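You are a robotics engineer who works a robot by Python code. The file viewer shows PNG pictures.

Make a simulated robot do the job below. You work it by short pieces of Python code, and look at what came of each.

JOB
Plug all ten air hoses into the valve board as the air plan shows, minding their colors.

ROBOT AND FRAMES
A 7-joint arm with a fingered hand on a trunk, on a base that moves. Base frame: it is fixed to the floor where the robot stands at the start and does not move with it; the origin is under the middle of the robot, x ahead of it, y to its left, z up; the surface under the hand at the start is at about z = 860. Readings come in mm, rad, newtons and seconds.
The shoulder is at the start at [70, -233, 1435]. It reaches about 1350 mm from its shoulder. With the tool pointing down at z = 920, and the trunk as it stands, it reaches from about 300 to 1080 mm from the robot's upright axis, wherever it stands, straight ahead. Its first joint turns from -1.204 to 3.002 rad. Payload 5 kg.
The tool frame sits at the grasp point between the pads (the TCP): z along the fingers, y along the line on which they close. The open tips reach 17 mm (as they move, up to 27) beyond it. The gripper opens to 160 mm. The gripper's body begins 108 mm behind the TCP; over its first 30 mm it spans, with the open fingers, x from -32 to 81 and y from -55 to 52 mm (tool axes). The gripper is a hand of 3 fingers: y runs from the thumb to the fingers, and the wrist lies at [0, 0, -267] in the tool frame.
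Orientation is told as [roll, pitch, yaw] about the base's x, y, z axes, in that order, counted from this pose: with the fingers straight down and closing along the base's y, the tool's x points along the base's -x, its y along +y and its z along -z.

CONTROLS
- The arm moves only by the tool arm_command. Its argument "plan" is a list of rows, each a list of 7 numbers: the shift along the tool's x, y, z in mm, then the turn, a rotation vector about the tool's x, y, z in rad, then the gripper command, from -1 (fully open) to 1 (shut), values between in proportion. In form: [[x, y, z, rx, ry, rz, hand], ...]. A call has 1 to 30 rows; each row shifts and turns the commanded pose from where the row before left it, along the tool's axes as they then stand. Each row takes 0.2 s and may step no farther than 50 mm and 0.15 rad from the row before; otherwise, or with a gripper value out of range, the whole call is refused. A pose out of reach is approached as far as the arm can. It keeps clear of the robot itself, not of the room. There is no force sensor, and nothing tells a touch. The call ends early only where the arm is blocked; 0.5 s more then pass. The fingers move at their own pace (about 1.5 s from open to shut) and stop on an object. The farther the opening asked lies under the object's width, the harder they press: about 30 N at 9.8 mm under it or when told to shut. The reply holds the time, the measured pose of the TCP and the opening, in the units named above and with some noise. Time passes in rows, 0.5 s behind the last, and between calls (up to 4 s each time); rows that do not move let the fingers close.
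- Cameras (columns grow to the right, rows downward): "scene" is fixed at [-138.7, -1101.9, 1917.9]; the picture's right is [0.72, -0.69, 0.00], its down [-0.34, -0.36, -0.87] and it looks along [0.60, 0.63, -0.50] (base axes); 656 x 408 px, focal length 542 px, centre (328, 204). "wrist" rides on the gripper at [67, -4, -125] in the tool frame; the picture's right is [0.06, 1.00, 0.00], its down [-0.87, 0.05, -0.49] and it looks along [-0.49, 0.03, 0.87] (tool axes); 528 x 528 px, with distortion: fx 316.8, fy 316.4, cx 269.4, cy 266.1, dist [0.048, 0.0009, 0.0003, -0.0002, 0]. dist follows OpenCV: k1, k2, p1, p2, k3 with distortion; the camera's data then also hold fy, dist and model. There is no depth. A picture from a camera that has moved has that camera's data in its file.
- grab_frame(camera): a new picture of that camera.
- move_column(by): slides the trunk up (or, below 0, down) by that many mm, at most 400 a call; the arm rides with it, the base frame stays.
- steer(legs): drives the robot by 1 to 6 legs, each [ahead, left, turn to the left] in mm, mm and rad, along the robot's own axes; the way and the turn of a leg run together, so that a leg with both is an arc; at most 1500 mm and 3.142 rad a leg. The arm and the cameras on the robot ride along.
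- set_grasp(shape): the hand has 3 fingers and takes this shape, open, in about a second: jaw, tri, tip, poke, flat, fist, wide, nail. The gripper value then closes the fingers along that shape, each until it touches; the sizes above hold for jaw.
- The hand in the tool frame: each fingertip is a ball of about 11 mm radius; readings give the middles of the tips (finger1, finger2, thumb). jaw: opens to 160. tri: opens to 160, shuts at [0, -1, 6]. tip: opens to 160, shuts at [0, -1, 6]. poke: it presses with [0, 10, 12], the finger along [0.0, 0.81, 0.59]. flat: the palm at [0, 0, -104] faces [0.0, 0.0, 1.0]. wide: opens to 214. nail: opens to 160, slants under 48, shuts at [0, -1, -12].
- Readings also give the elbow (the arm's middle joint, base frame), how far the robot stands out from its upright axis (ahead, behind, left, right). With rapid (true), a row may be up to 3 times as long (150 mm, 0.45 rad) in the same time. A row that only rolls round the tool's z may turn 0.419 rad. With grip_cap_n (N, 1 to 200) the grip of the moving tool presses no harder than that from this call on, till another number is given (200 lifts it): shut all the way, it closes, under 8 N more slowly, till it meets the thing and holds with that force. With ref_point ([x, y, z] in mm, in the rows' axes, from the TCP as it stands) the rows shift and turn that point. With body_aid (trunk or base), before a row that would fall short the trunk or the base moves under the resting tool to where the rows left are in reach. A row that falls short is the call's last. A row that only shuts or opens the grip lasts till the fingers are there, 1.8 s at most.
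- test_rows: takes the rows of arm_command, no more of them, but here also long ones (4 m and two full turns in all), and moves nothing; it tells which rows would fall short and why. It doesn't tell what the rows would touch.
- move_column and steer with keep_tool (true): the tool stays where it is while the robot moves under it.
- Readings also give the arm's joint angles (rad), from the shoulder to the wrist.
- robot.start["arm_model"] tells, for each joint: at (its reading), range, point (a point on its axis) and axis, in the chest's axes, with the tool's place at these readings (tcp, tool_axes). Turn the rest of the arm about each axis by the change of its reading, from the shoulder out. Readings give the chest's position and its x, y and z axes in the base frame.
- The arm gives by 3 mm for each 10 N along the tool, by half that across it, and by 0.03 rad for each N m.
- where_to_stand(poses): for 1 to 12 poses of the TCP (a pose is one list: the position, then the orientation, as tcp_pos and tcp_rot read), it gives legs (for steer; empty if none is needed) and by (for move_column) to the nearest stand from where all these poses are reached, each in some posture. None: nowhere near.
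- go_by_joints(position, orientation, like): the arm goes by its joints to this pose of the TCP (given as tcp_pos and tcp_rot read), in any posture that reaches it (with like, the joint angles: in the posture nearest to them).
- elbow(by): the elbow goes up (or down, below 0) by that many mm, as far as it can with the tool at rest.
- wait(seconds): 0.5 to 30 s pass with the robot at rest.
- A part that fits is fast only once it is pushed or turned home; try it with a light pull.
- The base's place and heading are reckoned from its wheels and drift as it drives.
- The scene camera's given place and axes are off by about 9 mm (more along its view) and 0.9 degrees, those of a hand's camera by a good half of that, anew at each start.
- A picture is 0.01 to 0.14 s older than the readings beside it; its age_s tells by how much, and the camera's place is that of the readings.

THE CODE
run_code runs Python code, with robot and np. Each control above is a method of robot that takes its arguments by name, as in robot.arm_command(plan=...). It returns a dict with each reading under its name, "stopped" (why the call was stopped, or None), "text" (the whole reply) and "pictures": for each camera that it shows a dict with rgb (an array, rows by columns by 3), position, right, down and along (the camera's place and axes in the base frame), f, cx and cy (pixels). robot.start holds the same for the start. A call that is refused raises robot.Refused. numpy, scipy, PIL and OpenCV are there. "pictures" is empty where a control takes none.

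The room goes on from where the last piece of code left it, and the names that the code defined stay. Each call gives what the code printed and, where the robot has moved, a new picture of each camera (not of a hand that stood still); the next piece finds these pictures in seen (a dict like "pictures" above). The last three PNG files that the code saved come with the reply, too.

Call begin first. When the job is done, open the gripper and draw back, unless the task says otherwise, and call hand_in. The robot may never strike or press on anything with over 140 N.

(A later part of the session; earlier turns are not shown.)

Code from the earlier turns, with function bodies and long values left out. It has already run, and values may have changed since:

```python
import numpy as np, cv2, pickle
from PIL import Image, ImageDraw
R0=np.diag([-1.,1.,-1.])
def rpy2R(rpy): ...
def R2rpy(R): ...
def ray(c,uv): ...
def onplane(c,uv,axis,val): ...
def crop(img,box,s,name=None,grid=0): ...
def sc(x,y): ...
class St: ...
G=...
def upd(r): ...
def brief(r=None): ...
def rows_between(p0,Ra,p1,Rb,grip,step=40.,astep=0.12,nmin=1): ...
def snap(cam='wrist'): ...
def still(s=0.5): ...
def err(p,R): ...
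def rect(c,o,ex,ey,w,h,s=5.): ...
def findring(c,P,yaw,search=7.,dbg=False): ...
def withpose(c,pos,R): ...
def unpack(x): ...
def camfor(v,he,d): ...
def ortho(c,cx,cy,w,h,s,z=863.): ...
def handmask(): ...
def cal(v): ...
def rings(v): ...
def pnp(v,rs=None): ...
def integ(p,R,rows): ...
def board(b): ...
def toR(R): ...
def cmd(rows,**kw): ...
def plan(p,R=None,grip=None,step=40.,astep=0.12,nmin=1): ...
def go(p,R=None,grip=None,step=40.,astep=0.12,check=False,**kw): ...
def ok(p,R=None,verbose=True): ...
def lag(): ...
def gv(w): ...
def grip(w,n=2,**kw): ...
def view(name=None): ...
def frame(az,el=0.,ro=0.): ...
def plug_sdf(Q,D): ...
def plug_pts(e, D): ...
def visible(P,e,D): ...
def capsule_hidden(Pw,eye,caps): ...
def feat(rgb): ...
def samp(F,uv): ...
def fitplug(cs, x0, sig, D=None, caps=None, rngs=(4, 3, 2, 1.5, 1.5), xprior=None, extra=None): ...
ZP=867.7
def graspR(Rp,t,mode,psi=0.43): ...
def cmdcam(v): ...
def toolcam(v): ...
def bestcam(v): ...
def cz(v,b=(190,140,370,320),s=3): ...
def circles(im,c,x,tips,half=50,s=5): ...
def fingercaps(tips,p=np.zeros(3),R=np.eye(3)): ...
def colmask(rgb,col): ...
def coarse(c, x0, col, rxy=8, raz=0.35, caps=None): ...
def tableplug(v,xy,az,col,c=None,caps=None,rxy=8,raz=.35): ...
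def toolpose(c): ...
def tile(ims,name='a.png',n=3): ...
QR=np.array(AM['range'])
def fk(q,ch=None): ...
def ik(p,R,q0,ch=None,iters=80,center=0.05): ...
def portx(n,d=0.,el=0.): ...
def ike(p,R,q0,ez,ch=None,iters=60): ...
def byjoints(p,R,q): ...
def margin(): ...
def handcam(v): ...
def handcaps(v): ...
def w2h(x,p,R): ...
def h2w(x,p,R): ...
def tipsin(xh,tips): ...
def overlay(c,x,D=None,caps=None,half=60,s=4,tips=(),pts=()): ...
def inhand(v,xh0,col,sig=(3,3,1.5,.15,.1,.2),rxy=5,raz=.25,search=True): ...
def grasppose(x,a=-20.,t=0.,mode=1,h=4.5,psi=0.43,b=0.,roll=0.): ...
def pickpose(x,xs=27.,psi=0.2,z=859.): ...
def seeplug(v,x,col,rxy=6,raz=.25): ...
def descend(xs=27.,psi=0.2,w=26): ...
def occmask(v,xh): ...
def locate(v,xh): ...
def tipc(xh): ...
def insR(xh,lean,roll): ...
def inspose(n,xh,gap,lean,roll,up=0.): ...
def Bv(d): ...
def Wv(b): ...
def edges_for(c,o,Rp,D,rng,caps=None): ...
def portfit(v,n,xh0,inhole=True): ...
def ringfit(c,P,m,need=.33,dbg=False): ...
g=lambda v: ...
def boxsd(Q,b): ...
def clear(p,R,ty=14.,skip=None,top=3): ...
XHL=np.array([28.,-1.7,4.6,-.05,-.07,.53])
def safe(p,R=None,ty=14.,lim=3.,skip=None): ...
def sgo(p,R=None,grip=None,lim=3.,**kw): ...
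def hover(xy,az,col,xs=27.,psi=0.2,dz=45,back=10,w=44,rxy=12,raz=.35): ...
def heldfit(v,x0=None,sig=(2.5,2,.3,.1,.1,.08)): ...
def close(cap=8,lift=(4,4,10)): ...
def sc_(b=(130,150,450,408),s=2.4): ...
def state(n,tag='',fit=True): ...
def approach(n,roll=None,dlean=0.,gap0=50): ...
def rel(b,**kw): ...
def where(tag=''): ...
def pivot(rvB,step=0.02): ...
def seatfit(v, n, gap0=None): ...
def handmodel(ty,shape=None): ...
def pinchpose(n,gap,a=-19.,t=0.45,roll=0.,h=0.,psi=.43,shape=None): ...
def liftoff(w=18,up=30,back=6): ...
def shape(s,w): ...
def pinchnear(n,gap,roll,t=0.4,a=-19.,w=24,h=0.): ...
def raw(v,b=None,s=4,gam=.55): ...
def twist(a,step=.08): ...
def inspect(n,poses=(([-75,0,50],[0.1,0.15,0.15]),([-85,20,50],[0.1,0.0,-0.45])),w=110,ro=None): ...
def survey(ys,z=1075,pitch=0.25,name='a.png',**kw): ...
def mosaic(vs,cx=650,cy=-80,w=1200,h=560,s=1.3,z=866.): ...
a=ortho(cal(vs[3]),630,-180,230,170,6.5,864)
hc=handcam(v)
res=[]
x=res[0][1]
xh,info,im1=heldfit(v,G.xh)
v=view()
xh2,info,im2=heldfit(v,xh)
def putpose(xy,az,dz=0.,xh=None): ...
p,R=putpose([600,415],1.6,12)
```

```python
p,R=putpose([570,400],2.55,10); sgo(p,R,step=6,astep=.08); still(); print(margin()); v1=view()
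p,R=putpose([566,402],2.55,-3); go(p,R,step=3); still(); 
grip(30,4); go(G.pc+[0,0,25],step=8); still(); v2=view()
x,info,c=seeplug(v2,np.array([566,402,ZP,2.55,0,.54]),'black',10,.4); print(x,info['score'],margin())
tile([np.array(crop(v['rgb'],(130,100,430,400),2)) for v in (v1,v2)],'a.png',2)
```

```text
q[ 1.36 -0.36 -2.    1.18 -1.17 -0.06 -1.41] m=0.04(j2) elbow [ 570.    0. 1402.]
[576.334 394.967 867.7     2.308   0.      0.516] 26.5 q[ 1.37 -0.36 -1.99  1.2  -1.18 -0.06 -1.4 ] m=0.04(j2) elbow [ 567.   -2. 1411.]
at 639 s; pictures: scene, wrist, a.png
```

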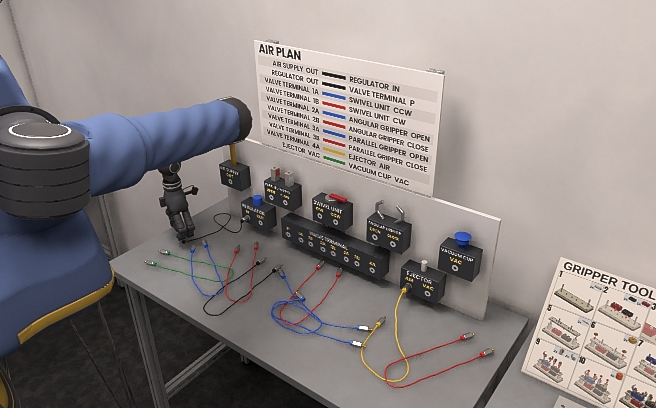

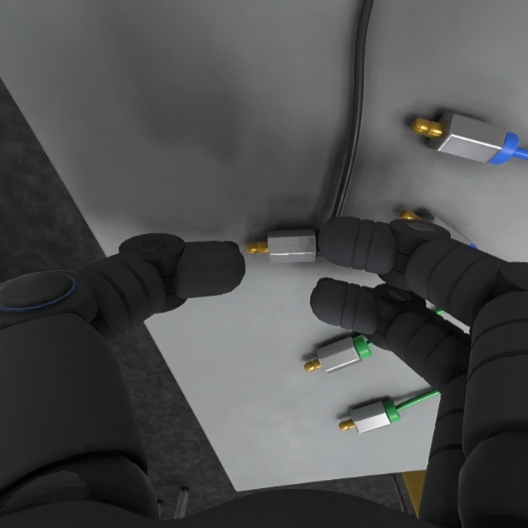

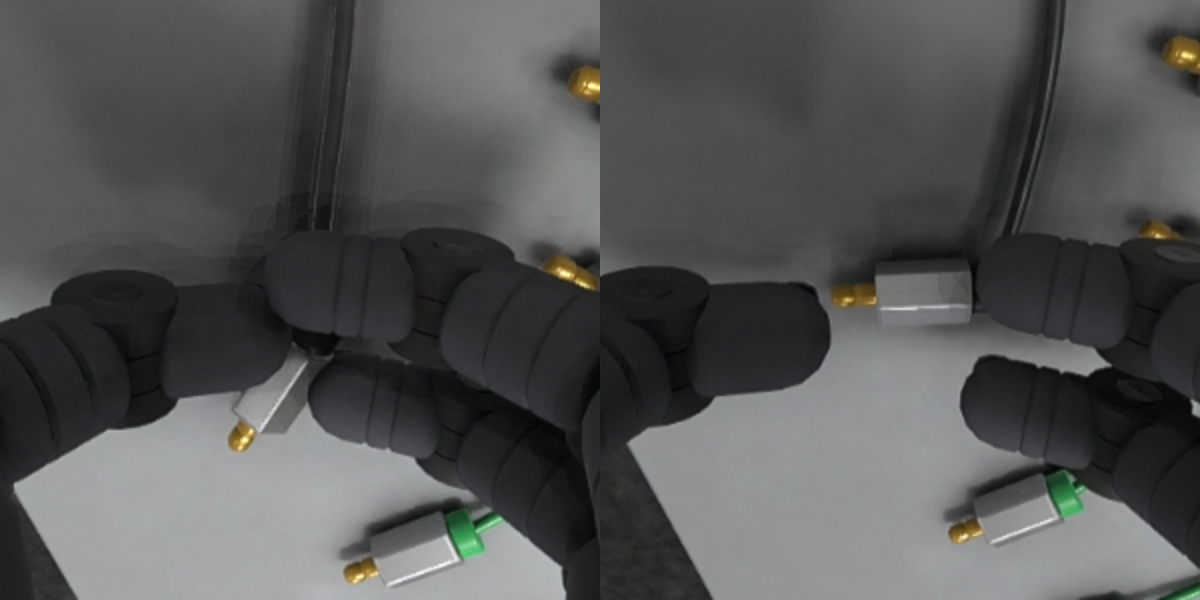

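```python
c=cal(v2); a=onplane(c,(268,248),ZP) if True else None
print(a, onplane(c,(315,247),ZP), onplane(c,(340,200),863), onplane(c,(358,100),863))
x,info,c=seeplug(v2,np.array([a[0],a[1],ZP,1.42,0,.54]),'black',6,.3); print(x,info['score'])
Image.fromarray(overlay(c,x)).save('a.png'); print(QR.round(2))
```

```text
Traceback (most recent call last):
  File "code97", line 1, in <module>
    c=cal(v2); a=onplane(c,(268,248),ZP) if True else None
                 ~~~~~~~^^^^^^^^^^^^^^^^
TypeError: onplane() missing 1 required positional argument: 'val'
at 639 s; pictures: none, as the robot has not moved
```

```python
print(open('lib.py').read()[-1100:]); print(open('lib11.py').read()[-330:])
def onz(c,uv,z=ZP):
    d=ray(c,uv); d=np.array(d).reshape(3); return c['position']+d*(z-c['position'][2])/d[2]
a=onz(c,(268,248)); print(a,onz(c,(315,247)),onz(c,(340,200),863),onz(c,(358,100),863))
x,info,c=seeplug(v2,np.array([a[0],a[1],ZP,1.42,0,.54]),'black',6,.3); print(x,info['score'])
Image.fromarray(overlay(c,x)).save('a.png'); print(QR.round(2))
```

```text
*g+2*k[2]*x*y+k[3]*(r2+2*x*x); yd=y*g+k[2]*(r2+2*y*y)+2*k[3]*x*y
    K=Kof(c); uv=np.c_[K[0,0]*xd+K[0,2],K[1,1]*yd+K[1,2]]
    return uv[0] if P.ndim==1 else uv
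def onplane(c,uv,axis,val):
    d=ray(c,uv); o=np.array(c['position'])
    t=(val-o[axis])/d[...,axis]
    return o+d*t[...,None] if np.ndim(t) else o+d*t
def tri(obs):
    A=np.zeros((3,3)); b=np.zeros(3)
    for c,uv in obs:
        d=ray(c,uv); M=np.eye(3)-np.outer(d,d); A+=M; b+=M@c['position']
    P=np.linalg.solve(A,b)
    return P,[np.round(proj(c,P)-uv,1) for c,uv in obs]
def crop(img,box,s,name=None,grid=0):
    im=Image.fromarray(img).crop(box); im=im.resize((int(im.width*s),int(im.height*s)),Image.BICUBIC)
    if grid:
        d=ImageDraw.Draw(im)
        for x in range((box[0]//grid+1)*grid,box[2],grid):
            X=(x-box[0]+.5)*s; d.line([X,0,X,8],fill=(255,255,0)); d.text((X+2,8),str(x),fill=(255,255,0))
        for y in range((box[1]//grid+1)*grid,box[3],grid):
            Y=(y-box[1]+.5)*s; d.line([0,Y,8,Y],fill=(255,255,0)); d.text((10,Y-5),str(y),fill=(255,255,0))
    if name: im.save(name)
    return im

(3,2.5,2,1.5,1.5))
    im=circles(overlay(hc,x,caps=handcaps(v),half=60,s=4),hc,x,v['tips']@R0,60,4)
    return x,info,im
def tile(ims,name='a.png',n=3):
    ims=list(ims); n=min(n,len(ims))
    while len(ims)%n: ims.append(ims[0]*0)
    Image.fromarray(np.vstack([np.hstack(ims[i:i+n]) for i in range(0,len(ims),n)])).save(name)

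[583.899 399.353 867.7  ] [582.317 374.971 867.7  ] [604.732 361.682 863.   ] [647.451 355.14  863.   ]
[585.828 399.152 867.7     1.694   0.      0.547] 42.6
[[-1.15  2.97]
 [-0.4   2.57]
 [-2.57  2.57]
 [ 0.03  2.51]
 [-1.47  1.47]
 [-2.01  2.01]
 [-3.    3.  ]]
at 639 s; pictures: a.png
```

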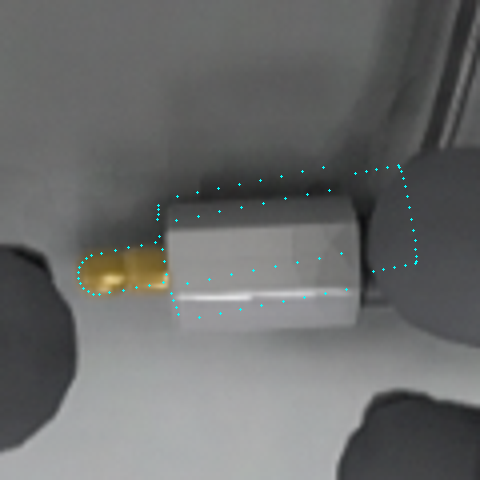

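```python
x=np.array([584,399.3,ZP,1.5,0,.54])
p,R=pickpose(x,9,0.0); go(G.pc+[0,0,10]); sgo(p+[0,0,35],R,grip=gv(26),astep=.14); go(p+[0,0,2.5],R,step=8); grip(22,2); still(); v1=view()
piv=x[:3]-20*frame(1.5)[:,0]; rows=[]; pc,Rc=G.pc.copy(),G.Rc.copy(); p0,Rs=pc.copy(),Rc.copy()
for f in np.linspace(0,1,19)[1:]:
    Rr=frame(1.65*f); pn=piv+Rr@(p0-piv)+f*np.array([-12,6,0]); Rn=Rr@Rs
    rows+=rows_between(pc,Rc,pn,Rn,G.grip,40,.14,1); pc,Rc=pn,Rn
cmd(rows); still(); v2=view(); grip(30,2); go(G.pc+[0,0,25],step=10); still(); v3=view(); print(margin())
tile([np.array(crop(v['rgb'],(150,100,400,350),2)) for v in (v1,v2,v3)],'a.png',3)
```

```text
q[ 1.38 -0.35 -1.98  1.29 -1.19 -0.09 -1.49] m=0.05(j2) elbow [ 573.  -11. 1411.]
at 652 s; pictures: scene, wrist, a.png
```

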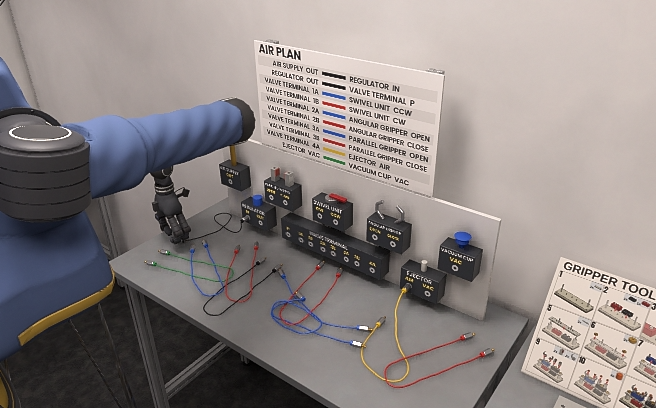

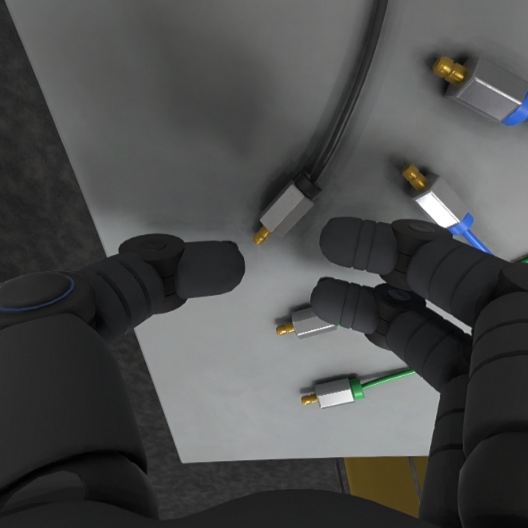

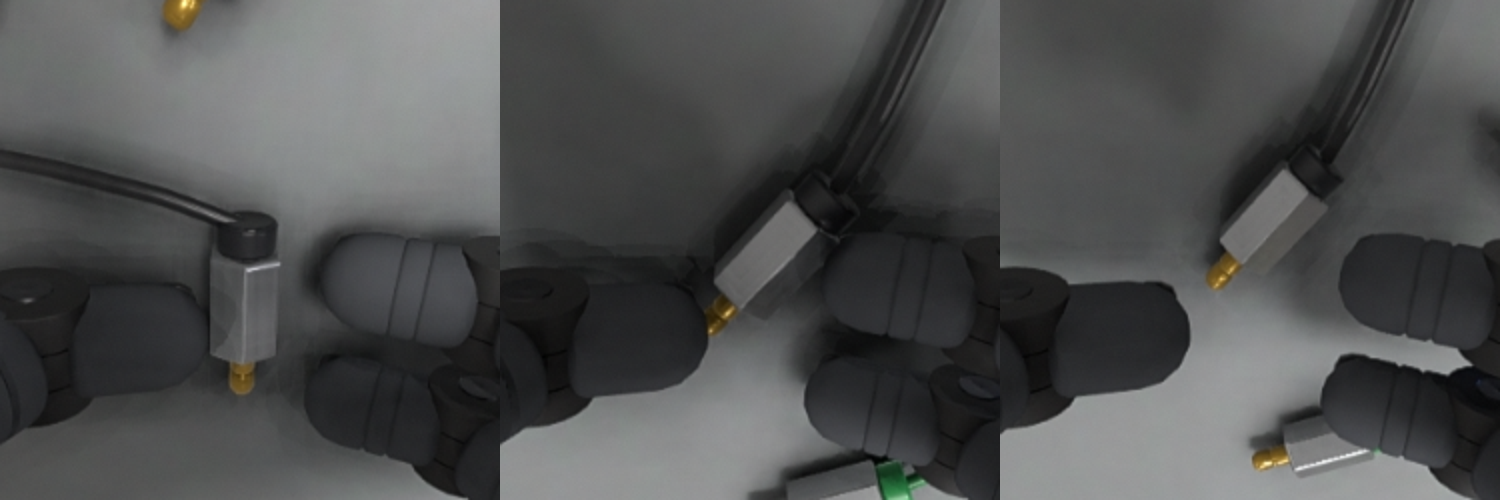

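```python
c=cal(v3); a=onz(c,(267,228)); b=onz(c,(311,181)); az=np.arctan2(*(a-b)[1::-1]); print(a,az, 'blue tip',onz(c,(408,170)))
x,info=hover(a[:2],az,'black',dz=35,back=0,w=30,rxy=6,raz=.25)
p,R=pickpose(x); print('rear finger',p+(R@R0)@[-15,24,0])
descend(); 
Image.fromarray(np.hstack([np.array(Image.fromarray(i).resize((480,480))) for i in G.ims])).save('a.png')
```

```text
[563.079 392.032 867.7  ] 2.495108005942872 blue tip [596.379 329.279 867.7  ]
hover [564.929 391.506   2.508] 80.9 1.96 q[ 1.34 -0.32 -1.91  1.25 -1.26 -0.13 -1.11] m=0.09(j2) elbow [ 575.  -25. 1396.] []
rear finger [591.111 348.12  859.   ]
 low [ 1.1 -1.7  0. ] z 869.4 869.7 77.6
 low [-0.4 -0.1  0. ] z 868.5 869.3 77.8
 down 859.3 857.4 [27.04  -4.049  8.709 -0.201  0.003  0.448] 78.3
at 658 s; pictures: scene, wrist, a.png
```

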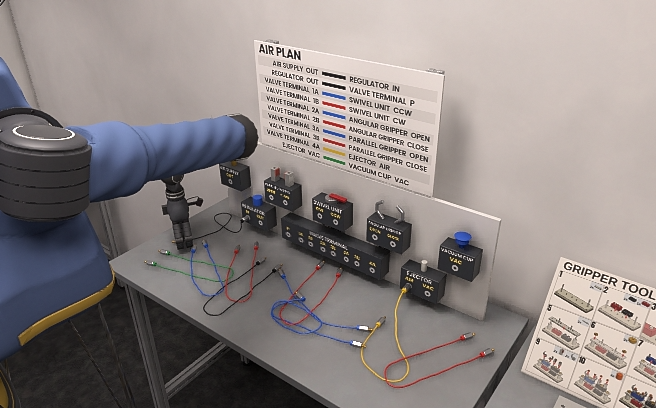

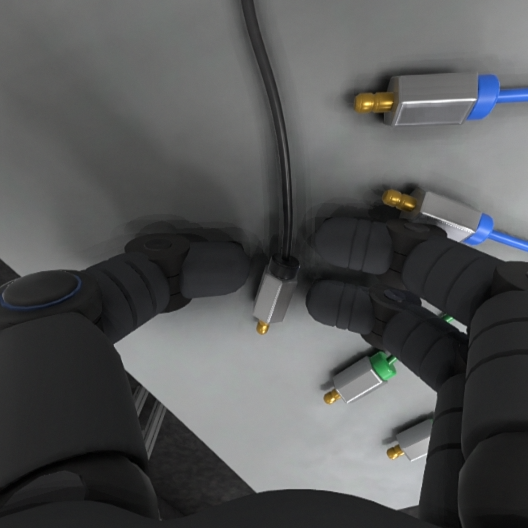

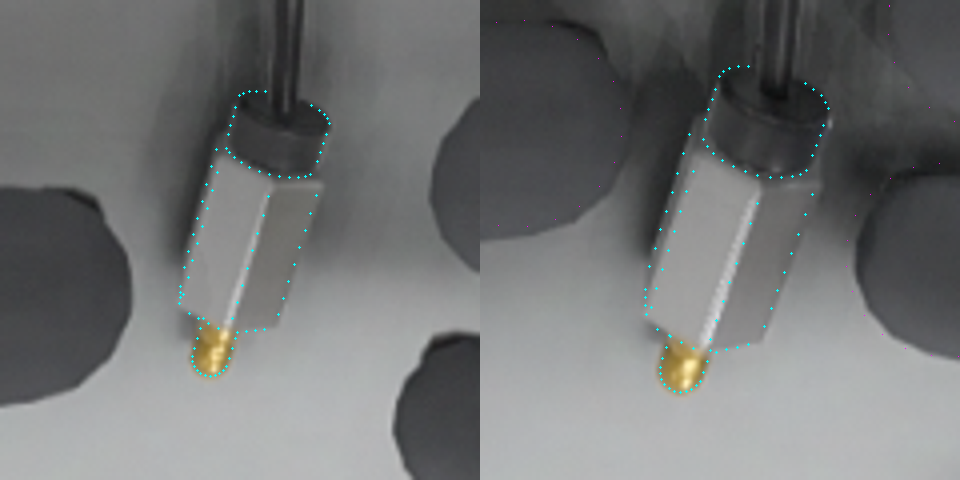

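```python
G.ims=[]; close(); tile(G.ims)
```

```text
shut 6.8 [[14.8, 8.1, -11.2], [-15.1, 15.0, -12.4], [-0.4, -19.7, -13.7]]
 held 0.0 [[15.0, 3.8, -12.9], [-15.1, 14.1, -10.7], [0.0, -15.1, -12.8]] [27.786 -3.055  4.601 -0.118 -0.025  0.502] 25.4
at 662 s; pictures: scene, wrist, a.png
```

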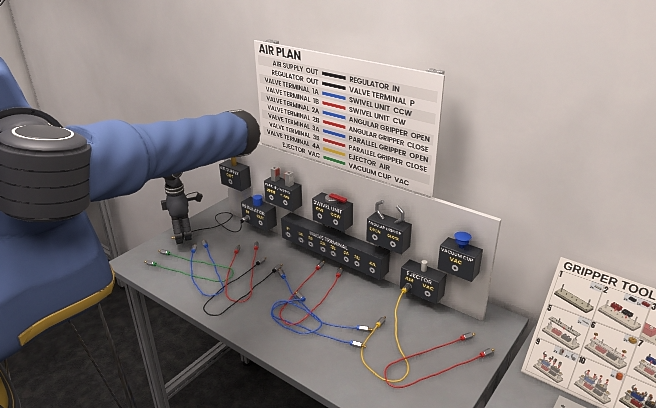

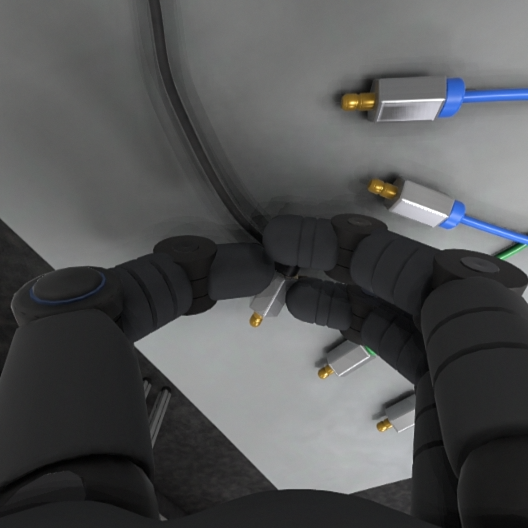

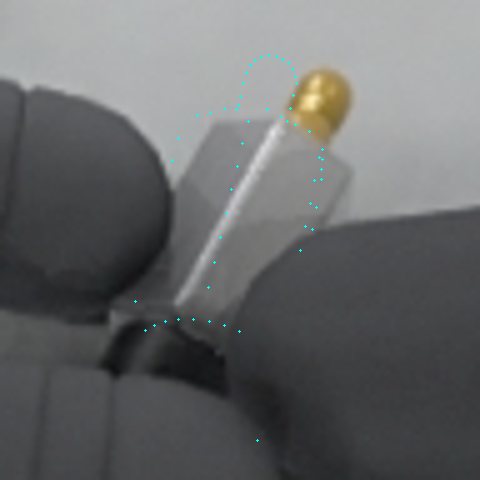

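```python
def heldfit(v,x0=None,sig=(2.5,2,.3,.1,.1,.08),wide=None):
    hc=handcam(v); hc['gain']=1.5; wide=(x0 is None) if wide is None else wide; x0=XHL if x0 is None else x0; best=None
    if wide: starts=[np.r_[8+20*np.cos(a)+dx,-.5+20*np.sin(a),4.6,a,-.02,.53] for a in (-.05,-.2,-.35,-.5) for dx in (-1.5,1.5)]
    else: starts=[x0+[dx,0,0,0,0,0] for dx in (0,-2,2)]
    for s in starts:
        x,info=fitplug([hc],s,sig,caps=handcaps(v),rngs=(3,2.5,2,1.5,1.5),xprior=np.r_[(s if wide else x0)[:2],4.6,s[3:5],.53])
        if best is None or info['score']>best[1]['score']: best=(x,info)
    x,info=best
    return x,info,np.ascontiguousarray(np.rot90(overlay(hc,x,caps=handcaps(v),half=48,s=5),2))
xh,info,im=heldfit(G.views[-1]); print(xh,info['score']); G.xh=xh
idx=[i for i,v in enumerate(G.views) if 'tips' in v and v['tips'][0][2]<-8 and v['tips'][2][1]>-21]
last=None; sel=[]
for i in idx:
    t=G.views[i]['tips'][:,1]
    if last is None or np.abs(t-last).max()>1.2: print(i,t,G.views[i]['tips'][:,2],G.views[i]['p'].round()); sel.append(i); last=t
print(len(G.views))
ims=[]
for i in sel[:15]:
    im=Image.fromarray(raw(G.views[i],(210,190,340,350),2)); ImageDraw.Draw(im).text((3,3),str(i),fill=(255,255,0)); ims.append(np.array(im))
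tile(ims,'a.png',5)
```

```text
[26.357 -6.314  4.634 -0.363  0.022  0.538] 50.6
60 [ 11.9  15.5 -19.4] [-10.7 -11.1 -12.8] [ 801. -384.  858.]
61 [  7.2  13.4 -17.9] [-11.4 -11.4 -12.7] [ 801. -386.  862.]
62 [  6.2  13.4 -16. ] [-12.  -11.4 -12.7] [ 802. -385.  866.]
94 [  4.1  13.2 -15. ] [-11.7 -12.5 -13.2] [ 813. -447.  876.]
101 [ -0.1  13.6 -14.3] [-13.  -10.9 -13.9] [ 850. -368.  911.]
107 [  0.4  13.1 -12.7] [-12.  -10.6 -12.7] [ 846. -368.  912.]
126 [  0.6  14.  -13.9] [-12.2 -11.  -12.3] [ 856. -368.  915.]
127 [  0.6  12.7 -13.9] [-12.2 -11.1 -12.3] [ 858. -368.  915.]
136 [  4.4  14.  -15.3] [-10.9 -12.4 -13.1] [ 792. -247.  876.]
144 [  2.5  13.4 -14.8] [-11.7 -10.5 -13.4] [ 700. -140. 1481.]
159 [ 18.9  19.  -20.3] [-12.  -11.5 -13.5] [759. 266. 914.]
161 [  7.2  15.  -14. ] [-14.1 -12.1 -12.5] [755. 264. 914.]
162 [  2.3  15.3 -13.2] [-15.7 -10.8 -13.3] [756. 264. 914.]
163 [  0.9  15.3 -13.2] [-16.1 -10.8 -13.3] [756. 265. 915.]
168 [  0.4  15.7 -10.3] [-15.  -10.2 -12.3] [759. 263. 916.]
228 [  6.2  13.3 -16.3] [-13.4 -12.3 -14.1] [599. 368. 877.]
230 [ -0.6  13.  -13.4] [-15.8 -10.1 -11.3] [628. 312. 992.]
231 [  1.6  13.3 -14.2] [-13.5  -9.  -12.6] [593. 389. 875.]
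240 [  3.8  14.1 -15.1] [-12.9 -10.7 -12.8] [588. 374. 878.]
241
at 662 s; pictures: a.png
```

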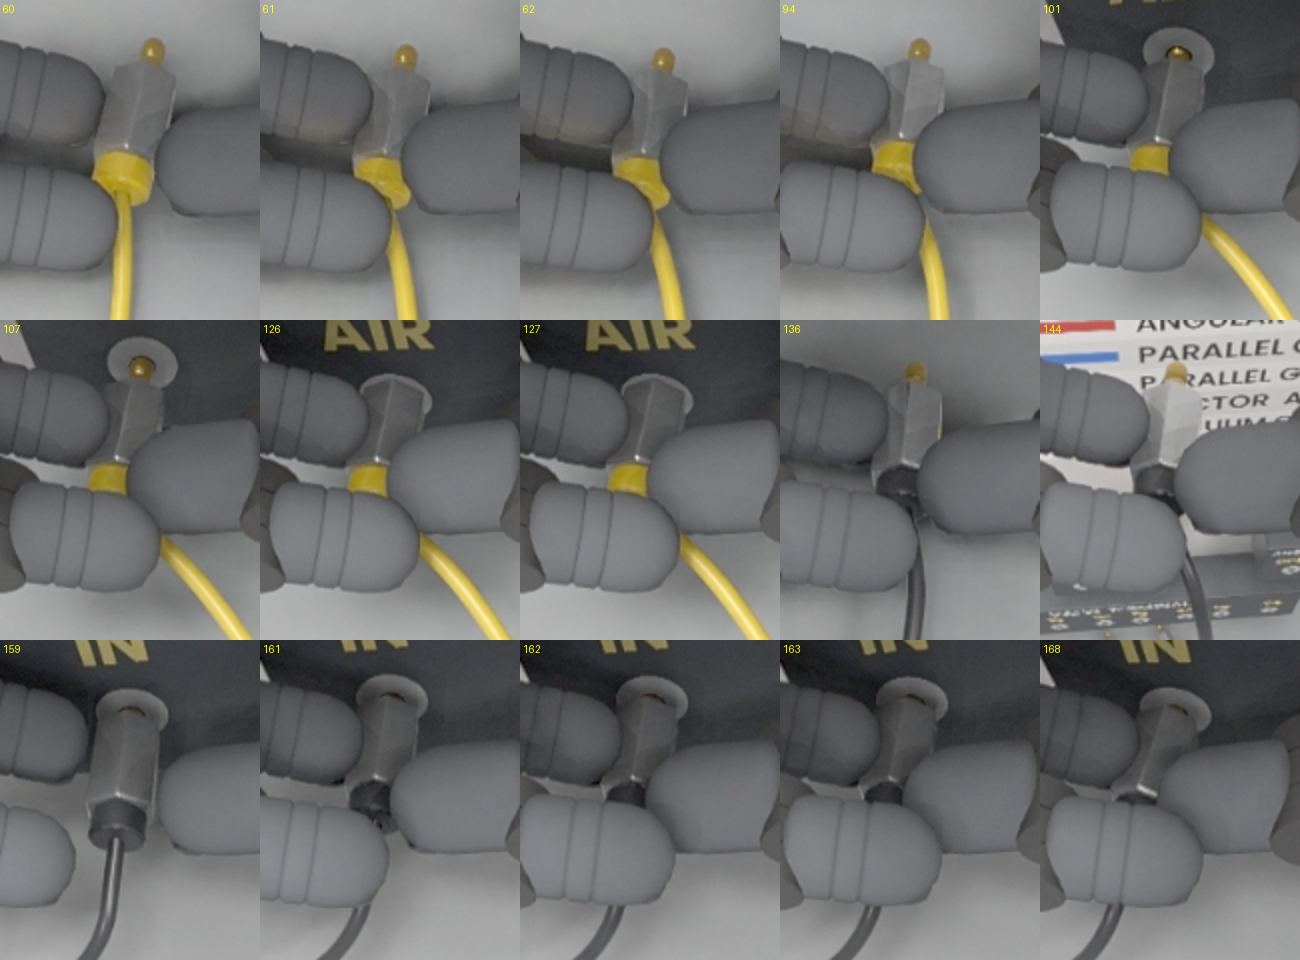

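```python
def setdown(w=26):
    go(np.r_[G.pc[:2],862.5],step=5); grip(w,4); go(G.pc+[0,0,12],step=8); still(); v=view(); pt,Rt=toolpose(cal(v))
    x0=h2w(G.xh,pt,Rt); x0[2]=ZP; x0[4]=0; x0[5]=.54; x,info,c=seeplug(v,x0,G.col,6,.35); print('set',x[[0,1,3]],info['score']); G.x=x
setdown(); G.ims=[]
descend(psi=0.0); vs=[G.views[-1]]
for w in (16,10,0):
    grip(w,2,grip_cap_n=8); vs.append(view()); print(G.r['fingertips'])
close(); vs.append(G.views[-1])
tile([raw(v,(210,190,340,350),2) for v in vs],'a.png',5)
```

```text
set [564.25  393.599   2.32 ] 72.5
 low [ 3.1 -0.9  0. ] z 869.9 869.6 74.5
 low [-0.   0.2  0. ] z 869.1 868.5 76.5
 down 858.9 857.5 [26.337 -0.779  8.88   0.006 -0.002  0.48 ] 75.9
[[14.9, 17.0, -12.0], [-14.5, 18.1, -12.2], [0.0, -20.0, -13.0]]
[[15.0, 14.0, -12.6], [-14.8, 16.1, -13.3], [-0.2, -16.1, -14.8]]
[[15.4, 13.3, -12.8], [-15.1, 15.3, -11.8], [0.4, -15.7, -15.4]]
 shut 9.4 [[15.4, 13.3, -12.8], [-14.4, 14.7, -12.6], [0.4, -15.7, -15.4]]
 held 4.9 [[15.1, 9.3, -13.5], [-15.2, 15.6, -11.1], [0.2, -14.3, -13.3]] [26.015 -5.842  4.594 -0.394  0.032  0.539] 54.5
at 678 s; pictures: scene, wrist, a.png
```

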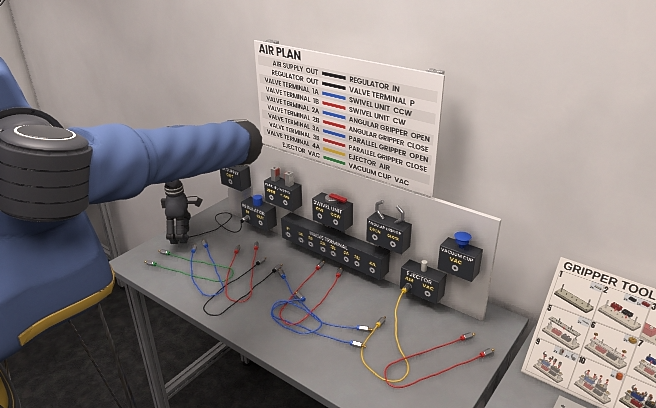

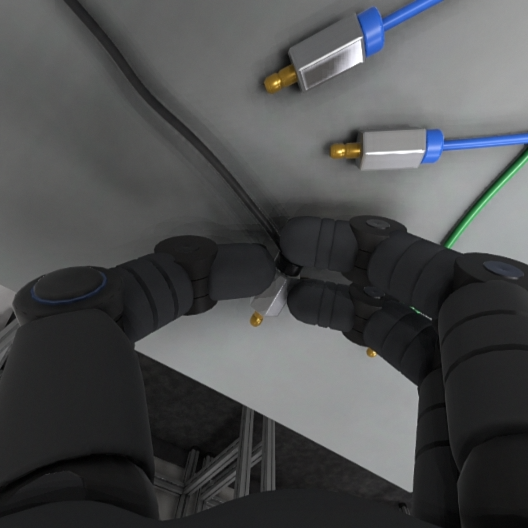

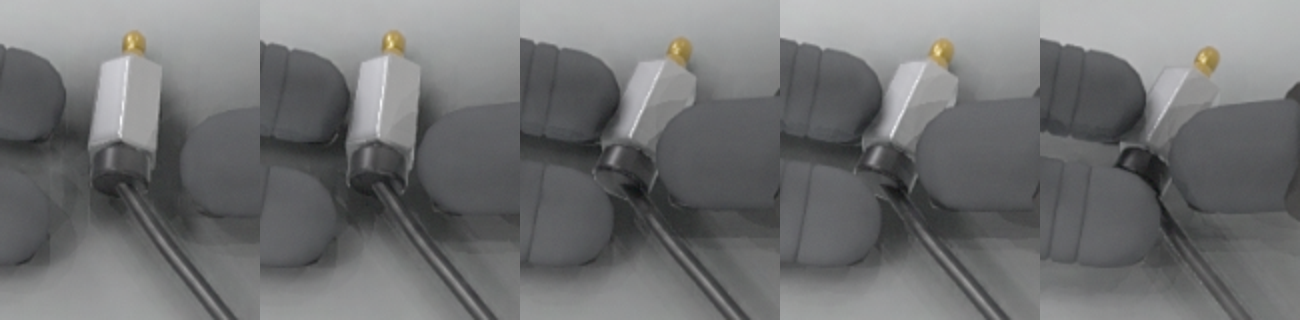

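```python
ims=[]
for cap in (15,25,32):
    grip(0,5,grip_cap_n=cap); still(1.5); v=view(); xh,info,im=heldfit(v); print(cap,xh.round(2),info['score'],G.r['fingertips']); ims.append(im)
tile(ims); G.xh=xh
```

```text
15 [25.52 -5.14  4.62 -0.38  0.01  0.5 ] 47.5 [[14.6, 5.2, -15.5], [-14.6, 15.0, -11.9], [0.1, -12.4, -12.6]]
25 [26.02 -5.01  4.57 -0.33 -0.14  0.5 ] 41.2 [[15.2, 0.5, -15.4], [-14.6, 15.0, -11.9], [-0.4, -11.2, -11.9]]
32 [25.99 -4.87  4.57 -0.33 -0.15  0.5 ] 41.0 [[14.9, 0.9, -16.0], [-14.6, 15.0, -11.9], [-0.4, -11.2, -11.9]]
at 686 s; pictures: scene, wrist, a.png
```

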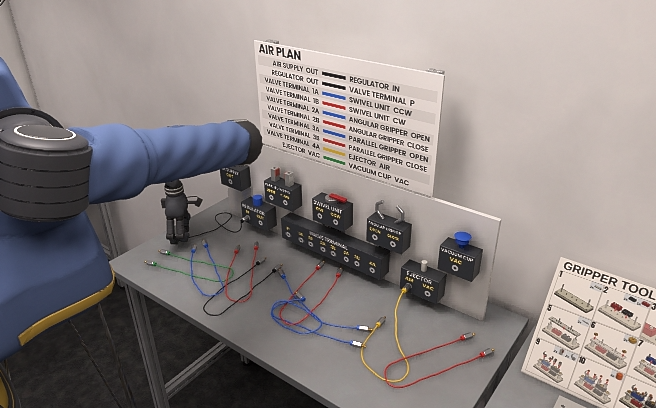

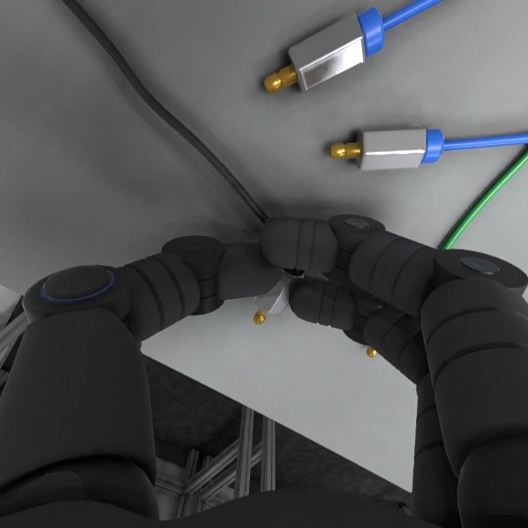

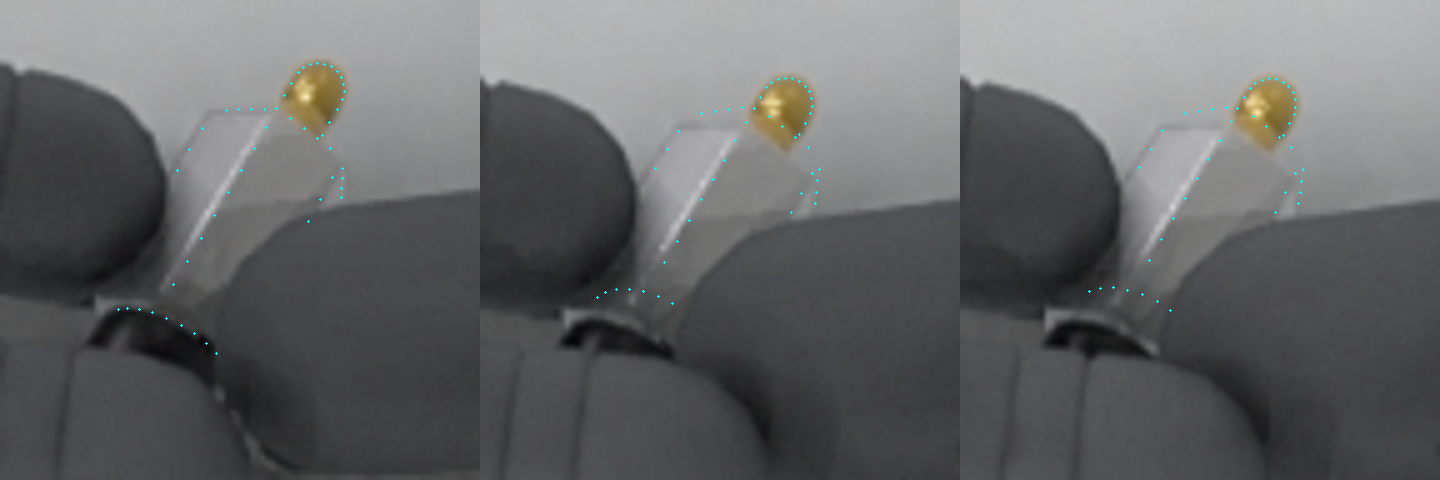

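```python
grip(0,2,grip_cap_n=8)
ims=[]
for i in (59,60,93,94,135,136,227,228,239,240):
    v=G.views[i]; hc=handcam(v); hc['gain']=1.5; best=None
    for a in (-.45,-.2,0):
      for xs in (26,30):
        x,info=fitplug([hc],[8+(xs-8)*np.cos(a),-.5+20*np.sin(a),v['p'][2]<866 and 8.8 or 4.6,a,0,.53],(2.5,2,.5,.1,.05,.08),caps=handcaps(v),rngs=(4,3,2.5,2,1.5))
        if best is None or info['score']>best[1]['score']: best=(x,info)
    print(i,best[0].round(2),best[1]['score'],v['tips'][:,1],v['p'][2],v['pc'][2].round(1),R2rpy(v['Rc']).round(2))
    im=Image.fromarray(raw(v,(210,170,340,350),2)); ImageDraw.Draw(im).text((3,3),str(i),fill=(255,255,0)); ims.append(np.array(im))
tile(ims,'a.png',6)
```

```text
59 [23.77 -5.25  8.58 -0.26  0.01  0.53] 71.7 [ 23.9  23.6 -24.7] 858.3 858.0 [0.   0.   0.68]
60 [24.54 -4.32  8.72 -0.14  0.01  0.53] 72.5 [ 11.9  15.5 -19.4] 858.5 858.0 [0.   0.   0.68]
93 [27.56 -4.97  8.74 -0.2   0.01  0.52] 80.2 [ 22.6  22.5 -25.2] 858.9 858.3 [0.  0.  0.5]
94 [28.26 -1.6   4.48 -0.05 -0.06  0.42] 50.0 [  4.1  13.2 -15. ] 875.9 876.3 [0.  0.  0.5]
135 [26.37 -5.09  9.   -0.2  -0.02  0.5 ] 74.1 [ 24.4  22.9 -24.9] 859.0 857.7 [ 0.    0.   -0.23]
136 [27.23 -1.    4.51  0.   -0.07  0.45] 48.9 [  4.4  14.  -15.3] 875.5 875.7 [ 0.    0.   -0.23]
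227 [27.31 -4.28  9.03 -0.2   0.    0.51] 72.4 [ 24.3  23.2 -24.9] 858.6 856.6 [ 0.   -0.    2.29]
228 [27.65 -9.33  4.65 -0.47  0.05  0.52] 54.3 [  6.2  13.3 -16.3] 876.7 874.6 [ 0.   -0.    2.29]
239 [26.79 -4.05  9.02 -0.2  -0.    0.46] 73.1 [ 23.9  23.  -25.1] 859.3 857.4 [0.   0.   2.71]
240 [26.3  -6.31  4.7  -0.36  0.02  0.54] 50.7 [  3.8  14.1 -15.1] 878.0 875.4 [0.   0.   2.71]
at 686 s; pictures: scene, wrist, a.png
```

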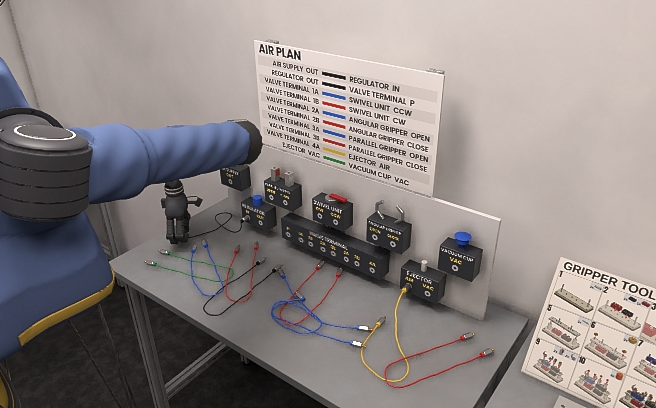

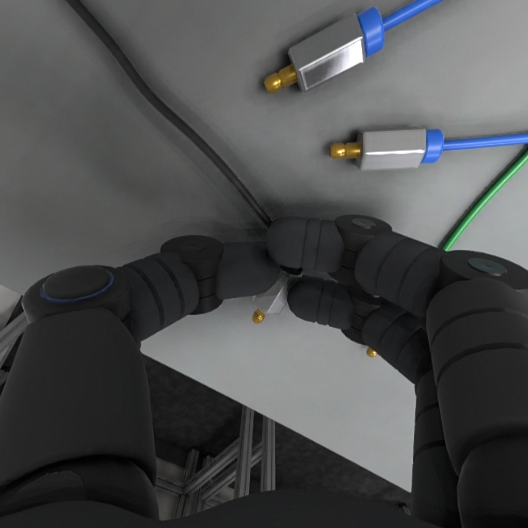

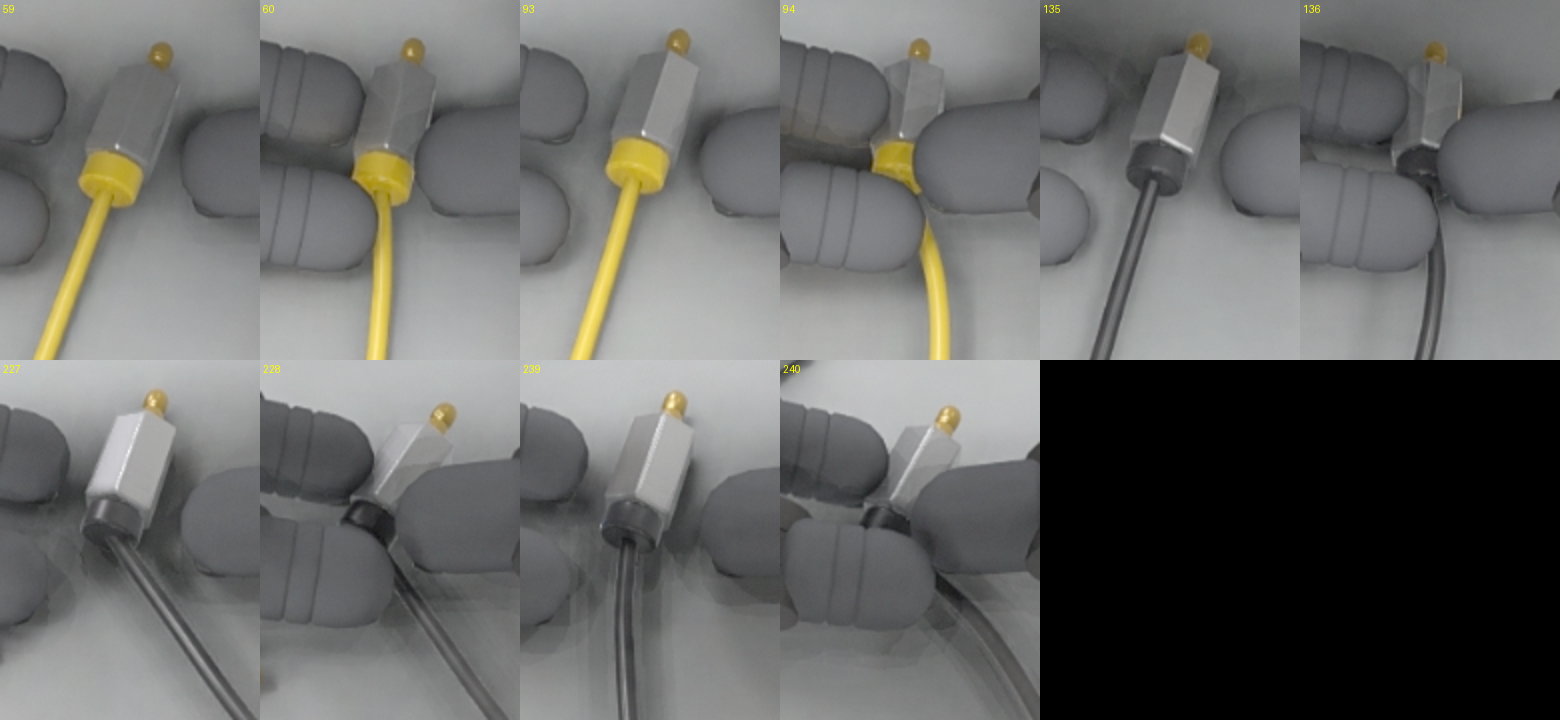

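```python
def turnabout(ph,ang,shift=(0,0,0),da=.08):
    piv=G.pc+(G.Rc@R0)@np.r_[ph,0]; rows=[]; pc,Rc=G.pc.copy(),G.Rc.copy(); p0,Rs=pc.copy(),Rc.copy()
    for f in np.linspace(0,1,int(max(abs(ang)/da,np.linalg.norm(shift)/5))+2)[1:]:
        Rr=frame(ang*f); pn=piv+Rr@(p0-piv)+f*np.array(shift,float); Rn=Rr@Rs
        rows+=rows_between(pc,Rc,pn,Rn,G.grip,40,.14,1); pc,Rc=pn,Rn
    cmd(rows)
go(np.r_[G.pc[:2],862.],step=5); grip(15,3); go(np.r_[G.pc[:2],859.],step=3); still(); vs=[view()]; print(G.p,G.r['fingertips'])
turnabout([-3,0],0.95,(-6,6,0)); still(); vs.append(view()); print(G.p,G.r['fingertips'],margin())
tile([raw(v,(190,130,350,350),3) for v in vs],'a.png',5)
```

```text
[585.3 371.7 859.4] [[15.0, 17.6, -11.4], [-15.0, 18.5, -11.0], [-0.1, -20.3, -12.6]]
[578.6 377.7 860.4] [[15.0, 17.6, -11.4], [-15.0, 18.5, -11.0], [-0.1, -20.3, -12.6]] q[ 1.33 -0.34 -1.99  1.23 -1.18 -0.11 -1.68] m=0.07(j2) elbow [ 570.  -16. 1388.]
at 693 s; pictures: scene, wrist, a.png
```

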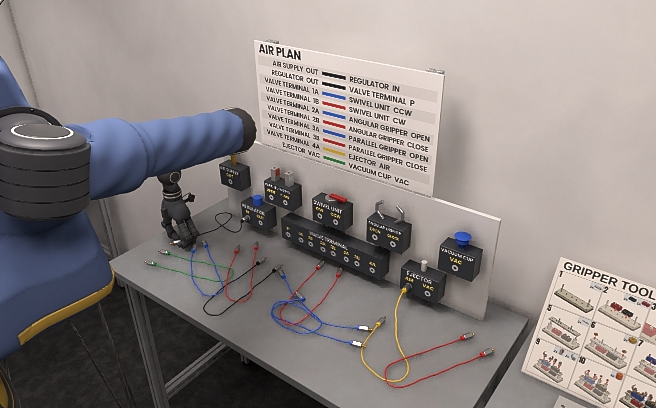

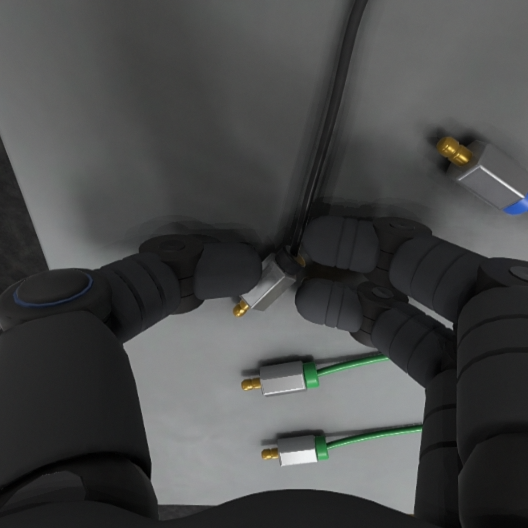

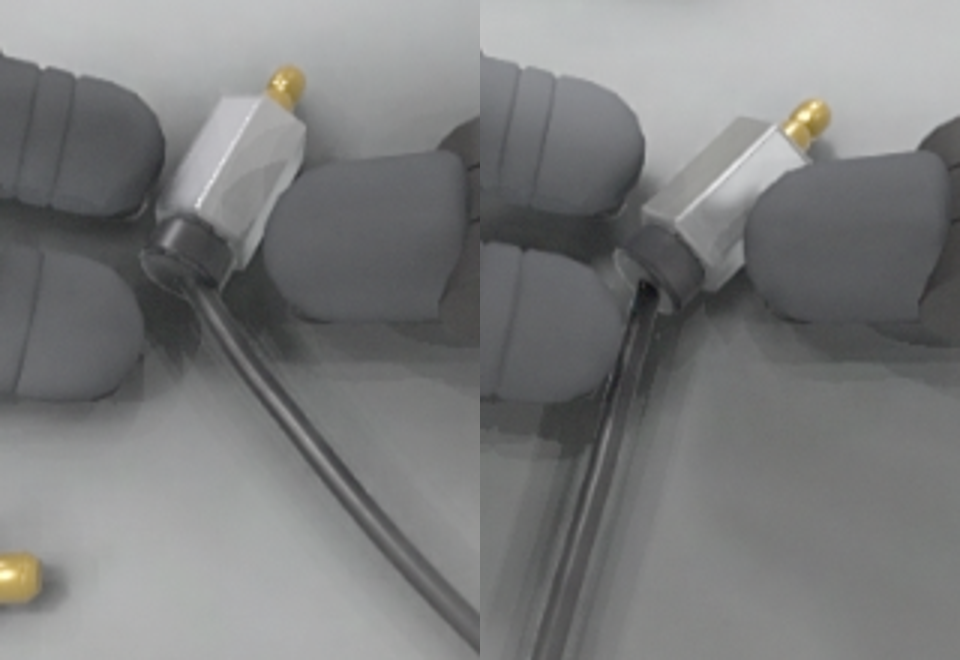

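```python
grip(24,2); go(G.pc+[0,0,25],step=8); still(); v=view(); c=cal(v); pt,Rt=toolpose(c)
x0=h2w(np.array([22,-13,8,-.68,0,.54]),pt,Rt); x0[2]=ZP
x,info,c=seeplug(v,x0,'black',8,.3); print(x,info['score']); G.x=x; G.ims=[overlay(c,x)]
descend(xs=15,psi=0.); grip(10,3,grip_cap_n=5); vs=[view()]; print(G.r['fingertips'])
turnabout([-15,0],0.85,(-3,8,1)); still(); vs.append(view()); print(margin())
grip(26,3); go(G.pc+[0,0,14],step=8); still(); vs.append(view())
tile([raw(v,(190,130,350,350),3) for v in vs],'a.png',5)
```

```text
[555.369 386.233 867.7     2.653  -0.      0.49 ] 60.2
 low [ 1.1 -0.5  0. ] z 870.5 869.4 77.2
 low [0.2 0.6 0. ] z 869.4 869.1 77.9
 down 860.0 857.0 [15.046 -0.901  8.09   0.005  0.004  0.472] 75.5
[[15.2, 14.6, -11.7], [-14.7, 14.7, -11.7], [0.1, -18.0, -13.9]]
q[ 1.33 -0.34 -2.    1.26 -1.17 -0.11 -1.88] m=0.07(j2) elbow [ 572.  -15. 1394.]
at 710 s; pictures: scene, wrist, a.png
```

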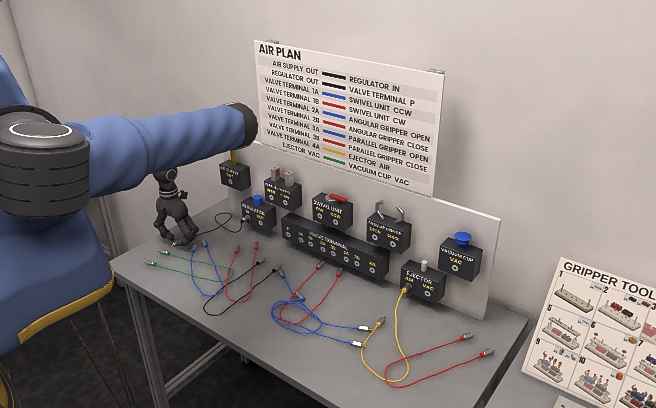

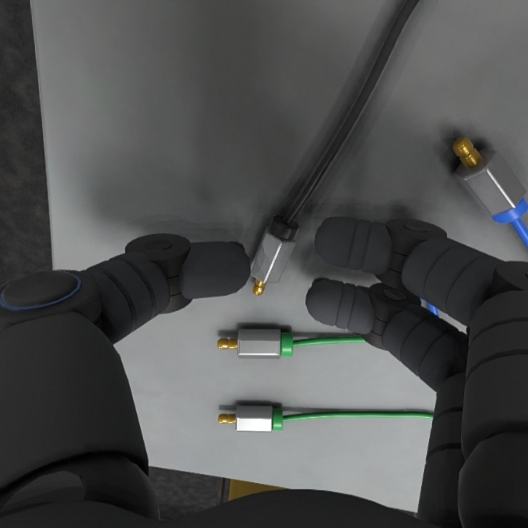

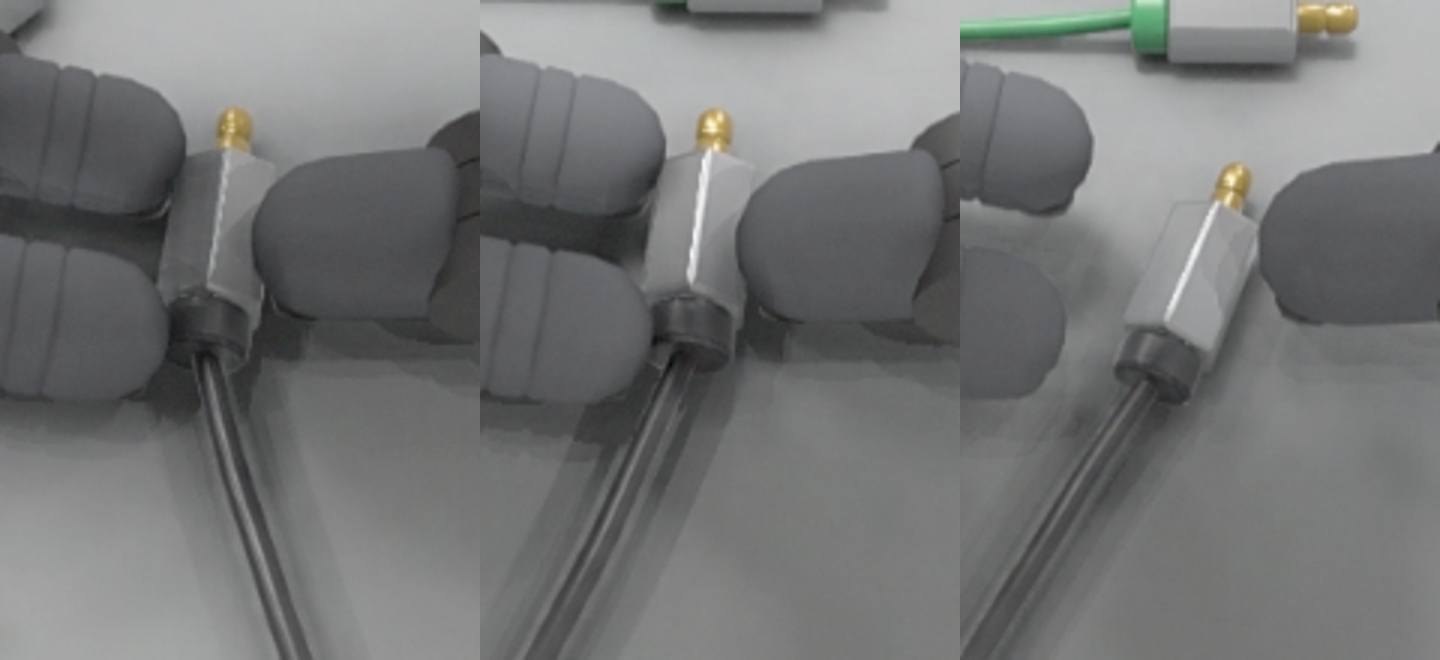

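```python
def refind(xh0,rxy=8,raz=.3):
    v=view(); c=cal(v); pt,Rt=toolpose(c); x0=h2w(np.array(xh0,float),pt,Rt); x0[2]=ZP; x0[4]=0; x0[5]=.54
    x,info,c=seeplug(v,x0,G.col,rxy,raz); print('plug',x[[0,1,3]],info['score']); G.x=x; G.ims=[overlay(c,x)]
refind([14,-6,0,-.27,0,.54]); descend(psi=0.15); v0=G.views[-1]; close(); 
tile([raw(v,(190,130,350,350),3) for v in (v0,G.views[-1])],'a.png',5)
```

```text
plug [549.183 376.18   -3.06 ] 74.4
 low [ 0.4 -1.2  0. ] z 869.9 869.2 76.2
 low [0.1 0.  0. ] z 870.0 869.6 75.4
 down 857.4 856.5 [26.382 -3.566 10.163 -0.152 -0.012  0.567] 77.2
 shut 9.6 [[15.2, 9.8, -11.7], [-14.9, 15.9, -12.1], [-0.3, -19.3, -14.2]]
 held 1.4 [[15.1, 4.4, -11.5], [-15.5, 14.0, -11.8], [-0.7, -16.7, -13.4]] [26.42  -0.307  4.592 -0.018 -0.106  0.558] 50.3
at 719 s; pictures: scene, wrist, a.png
```

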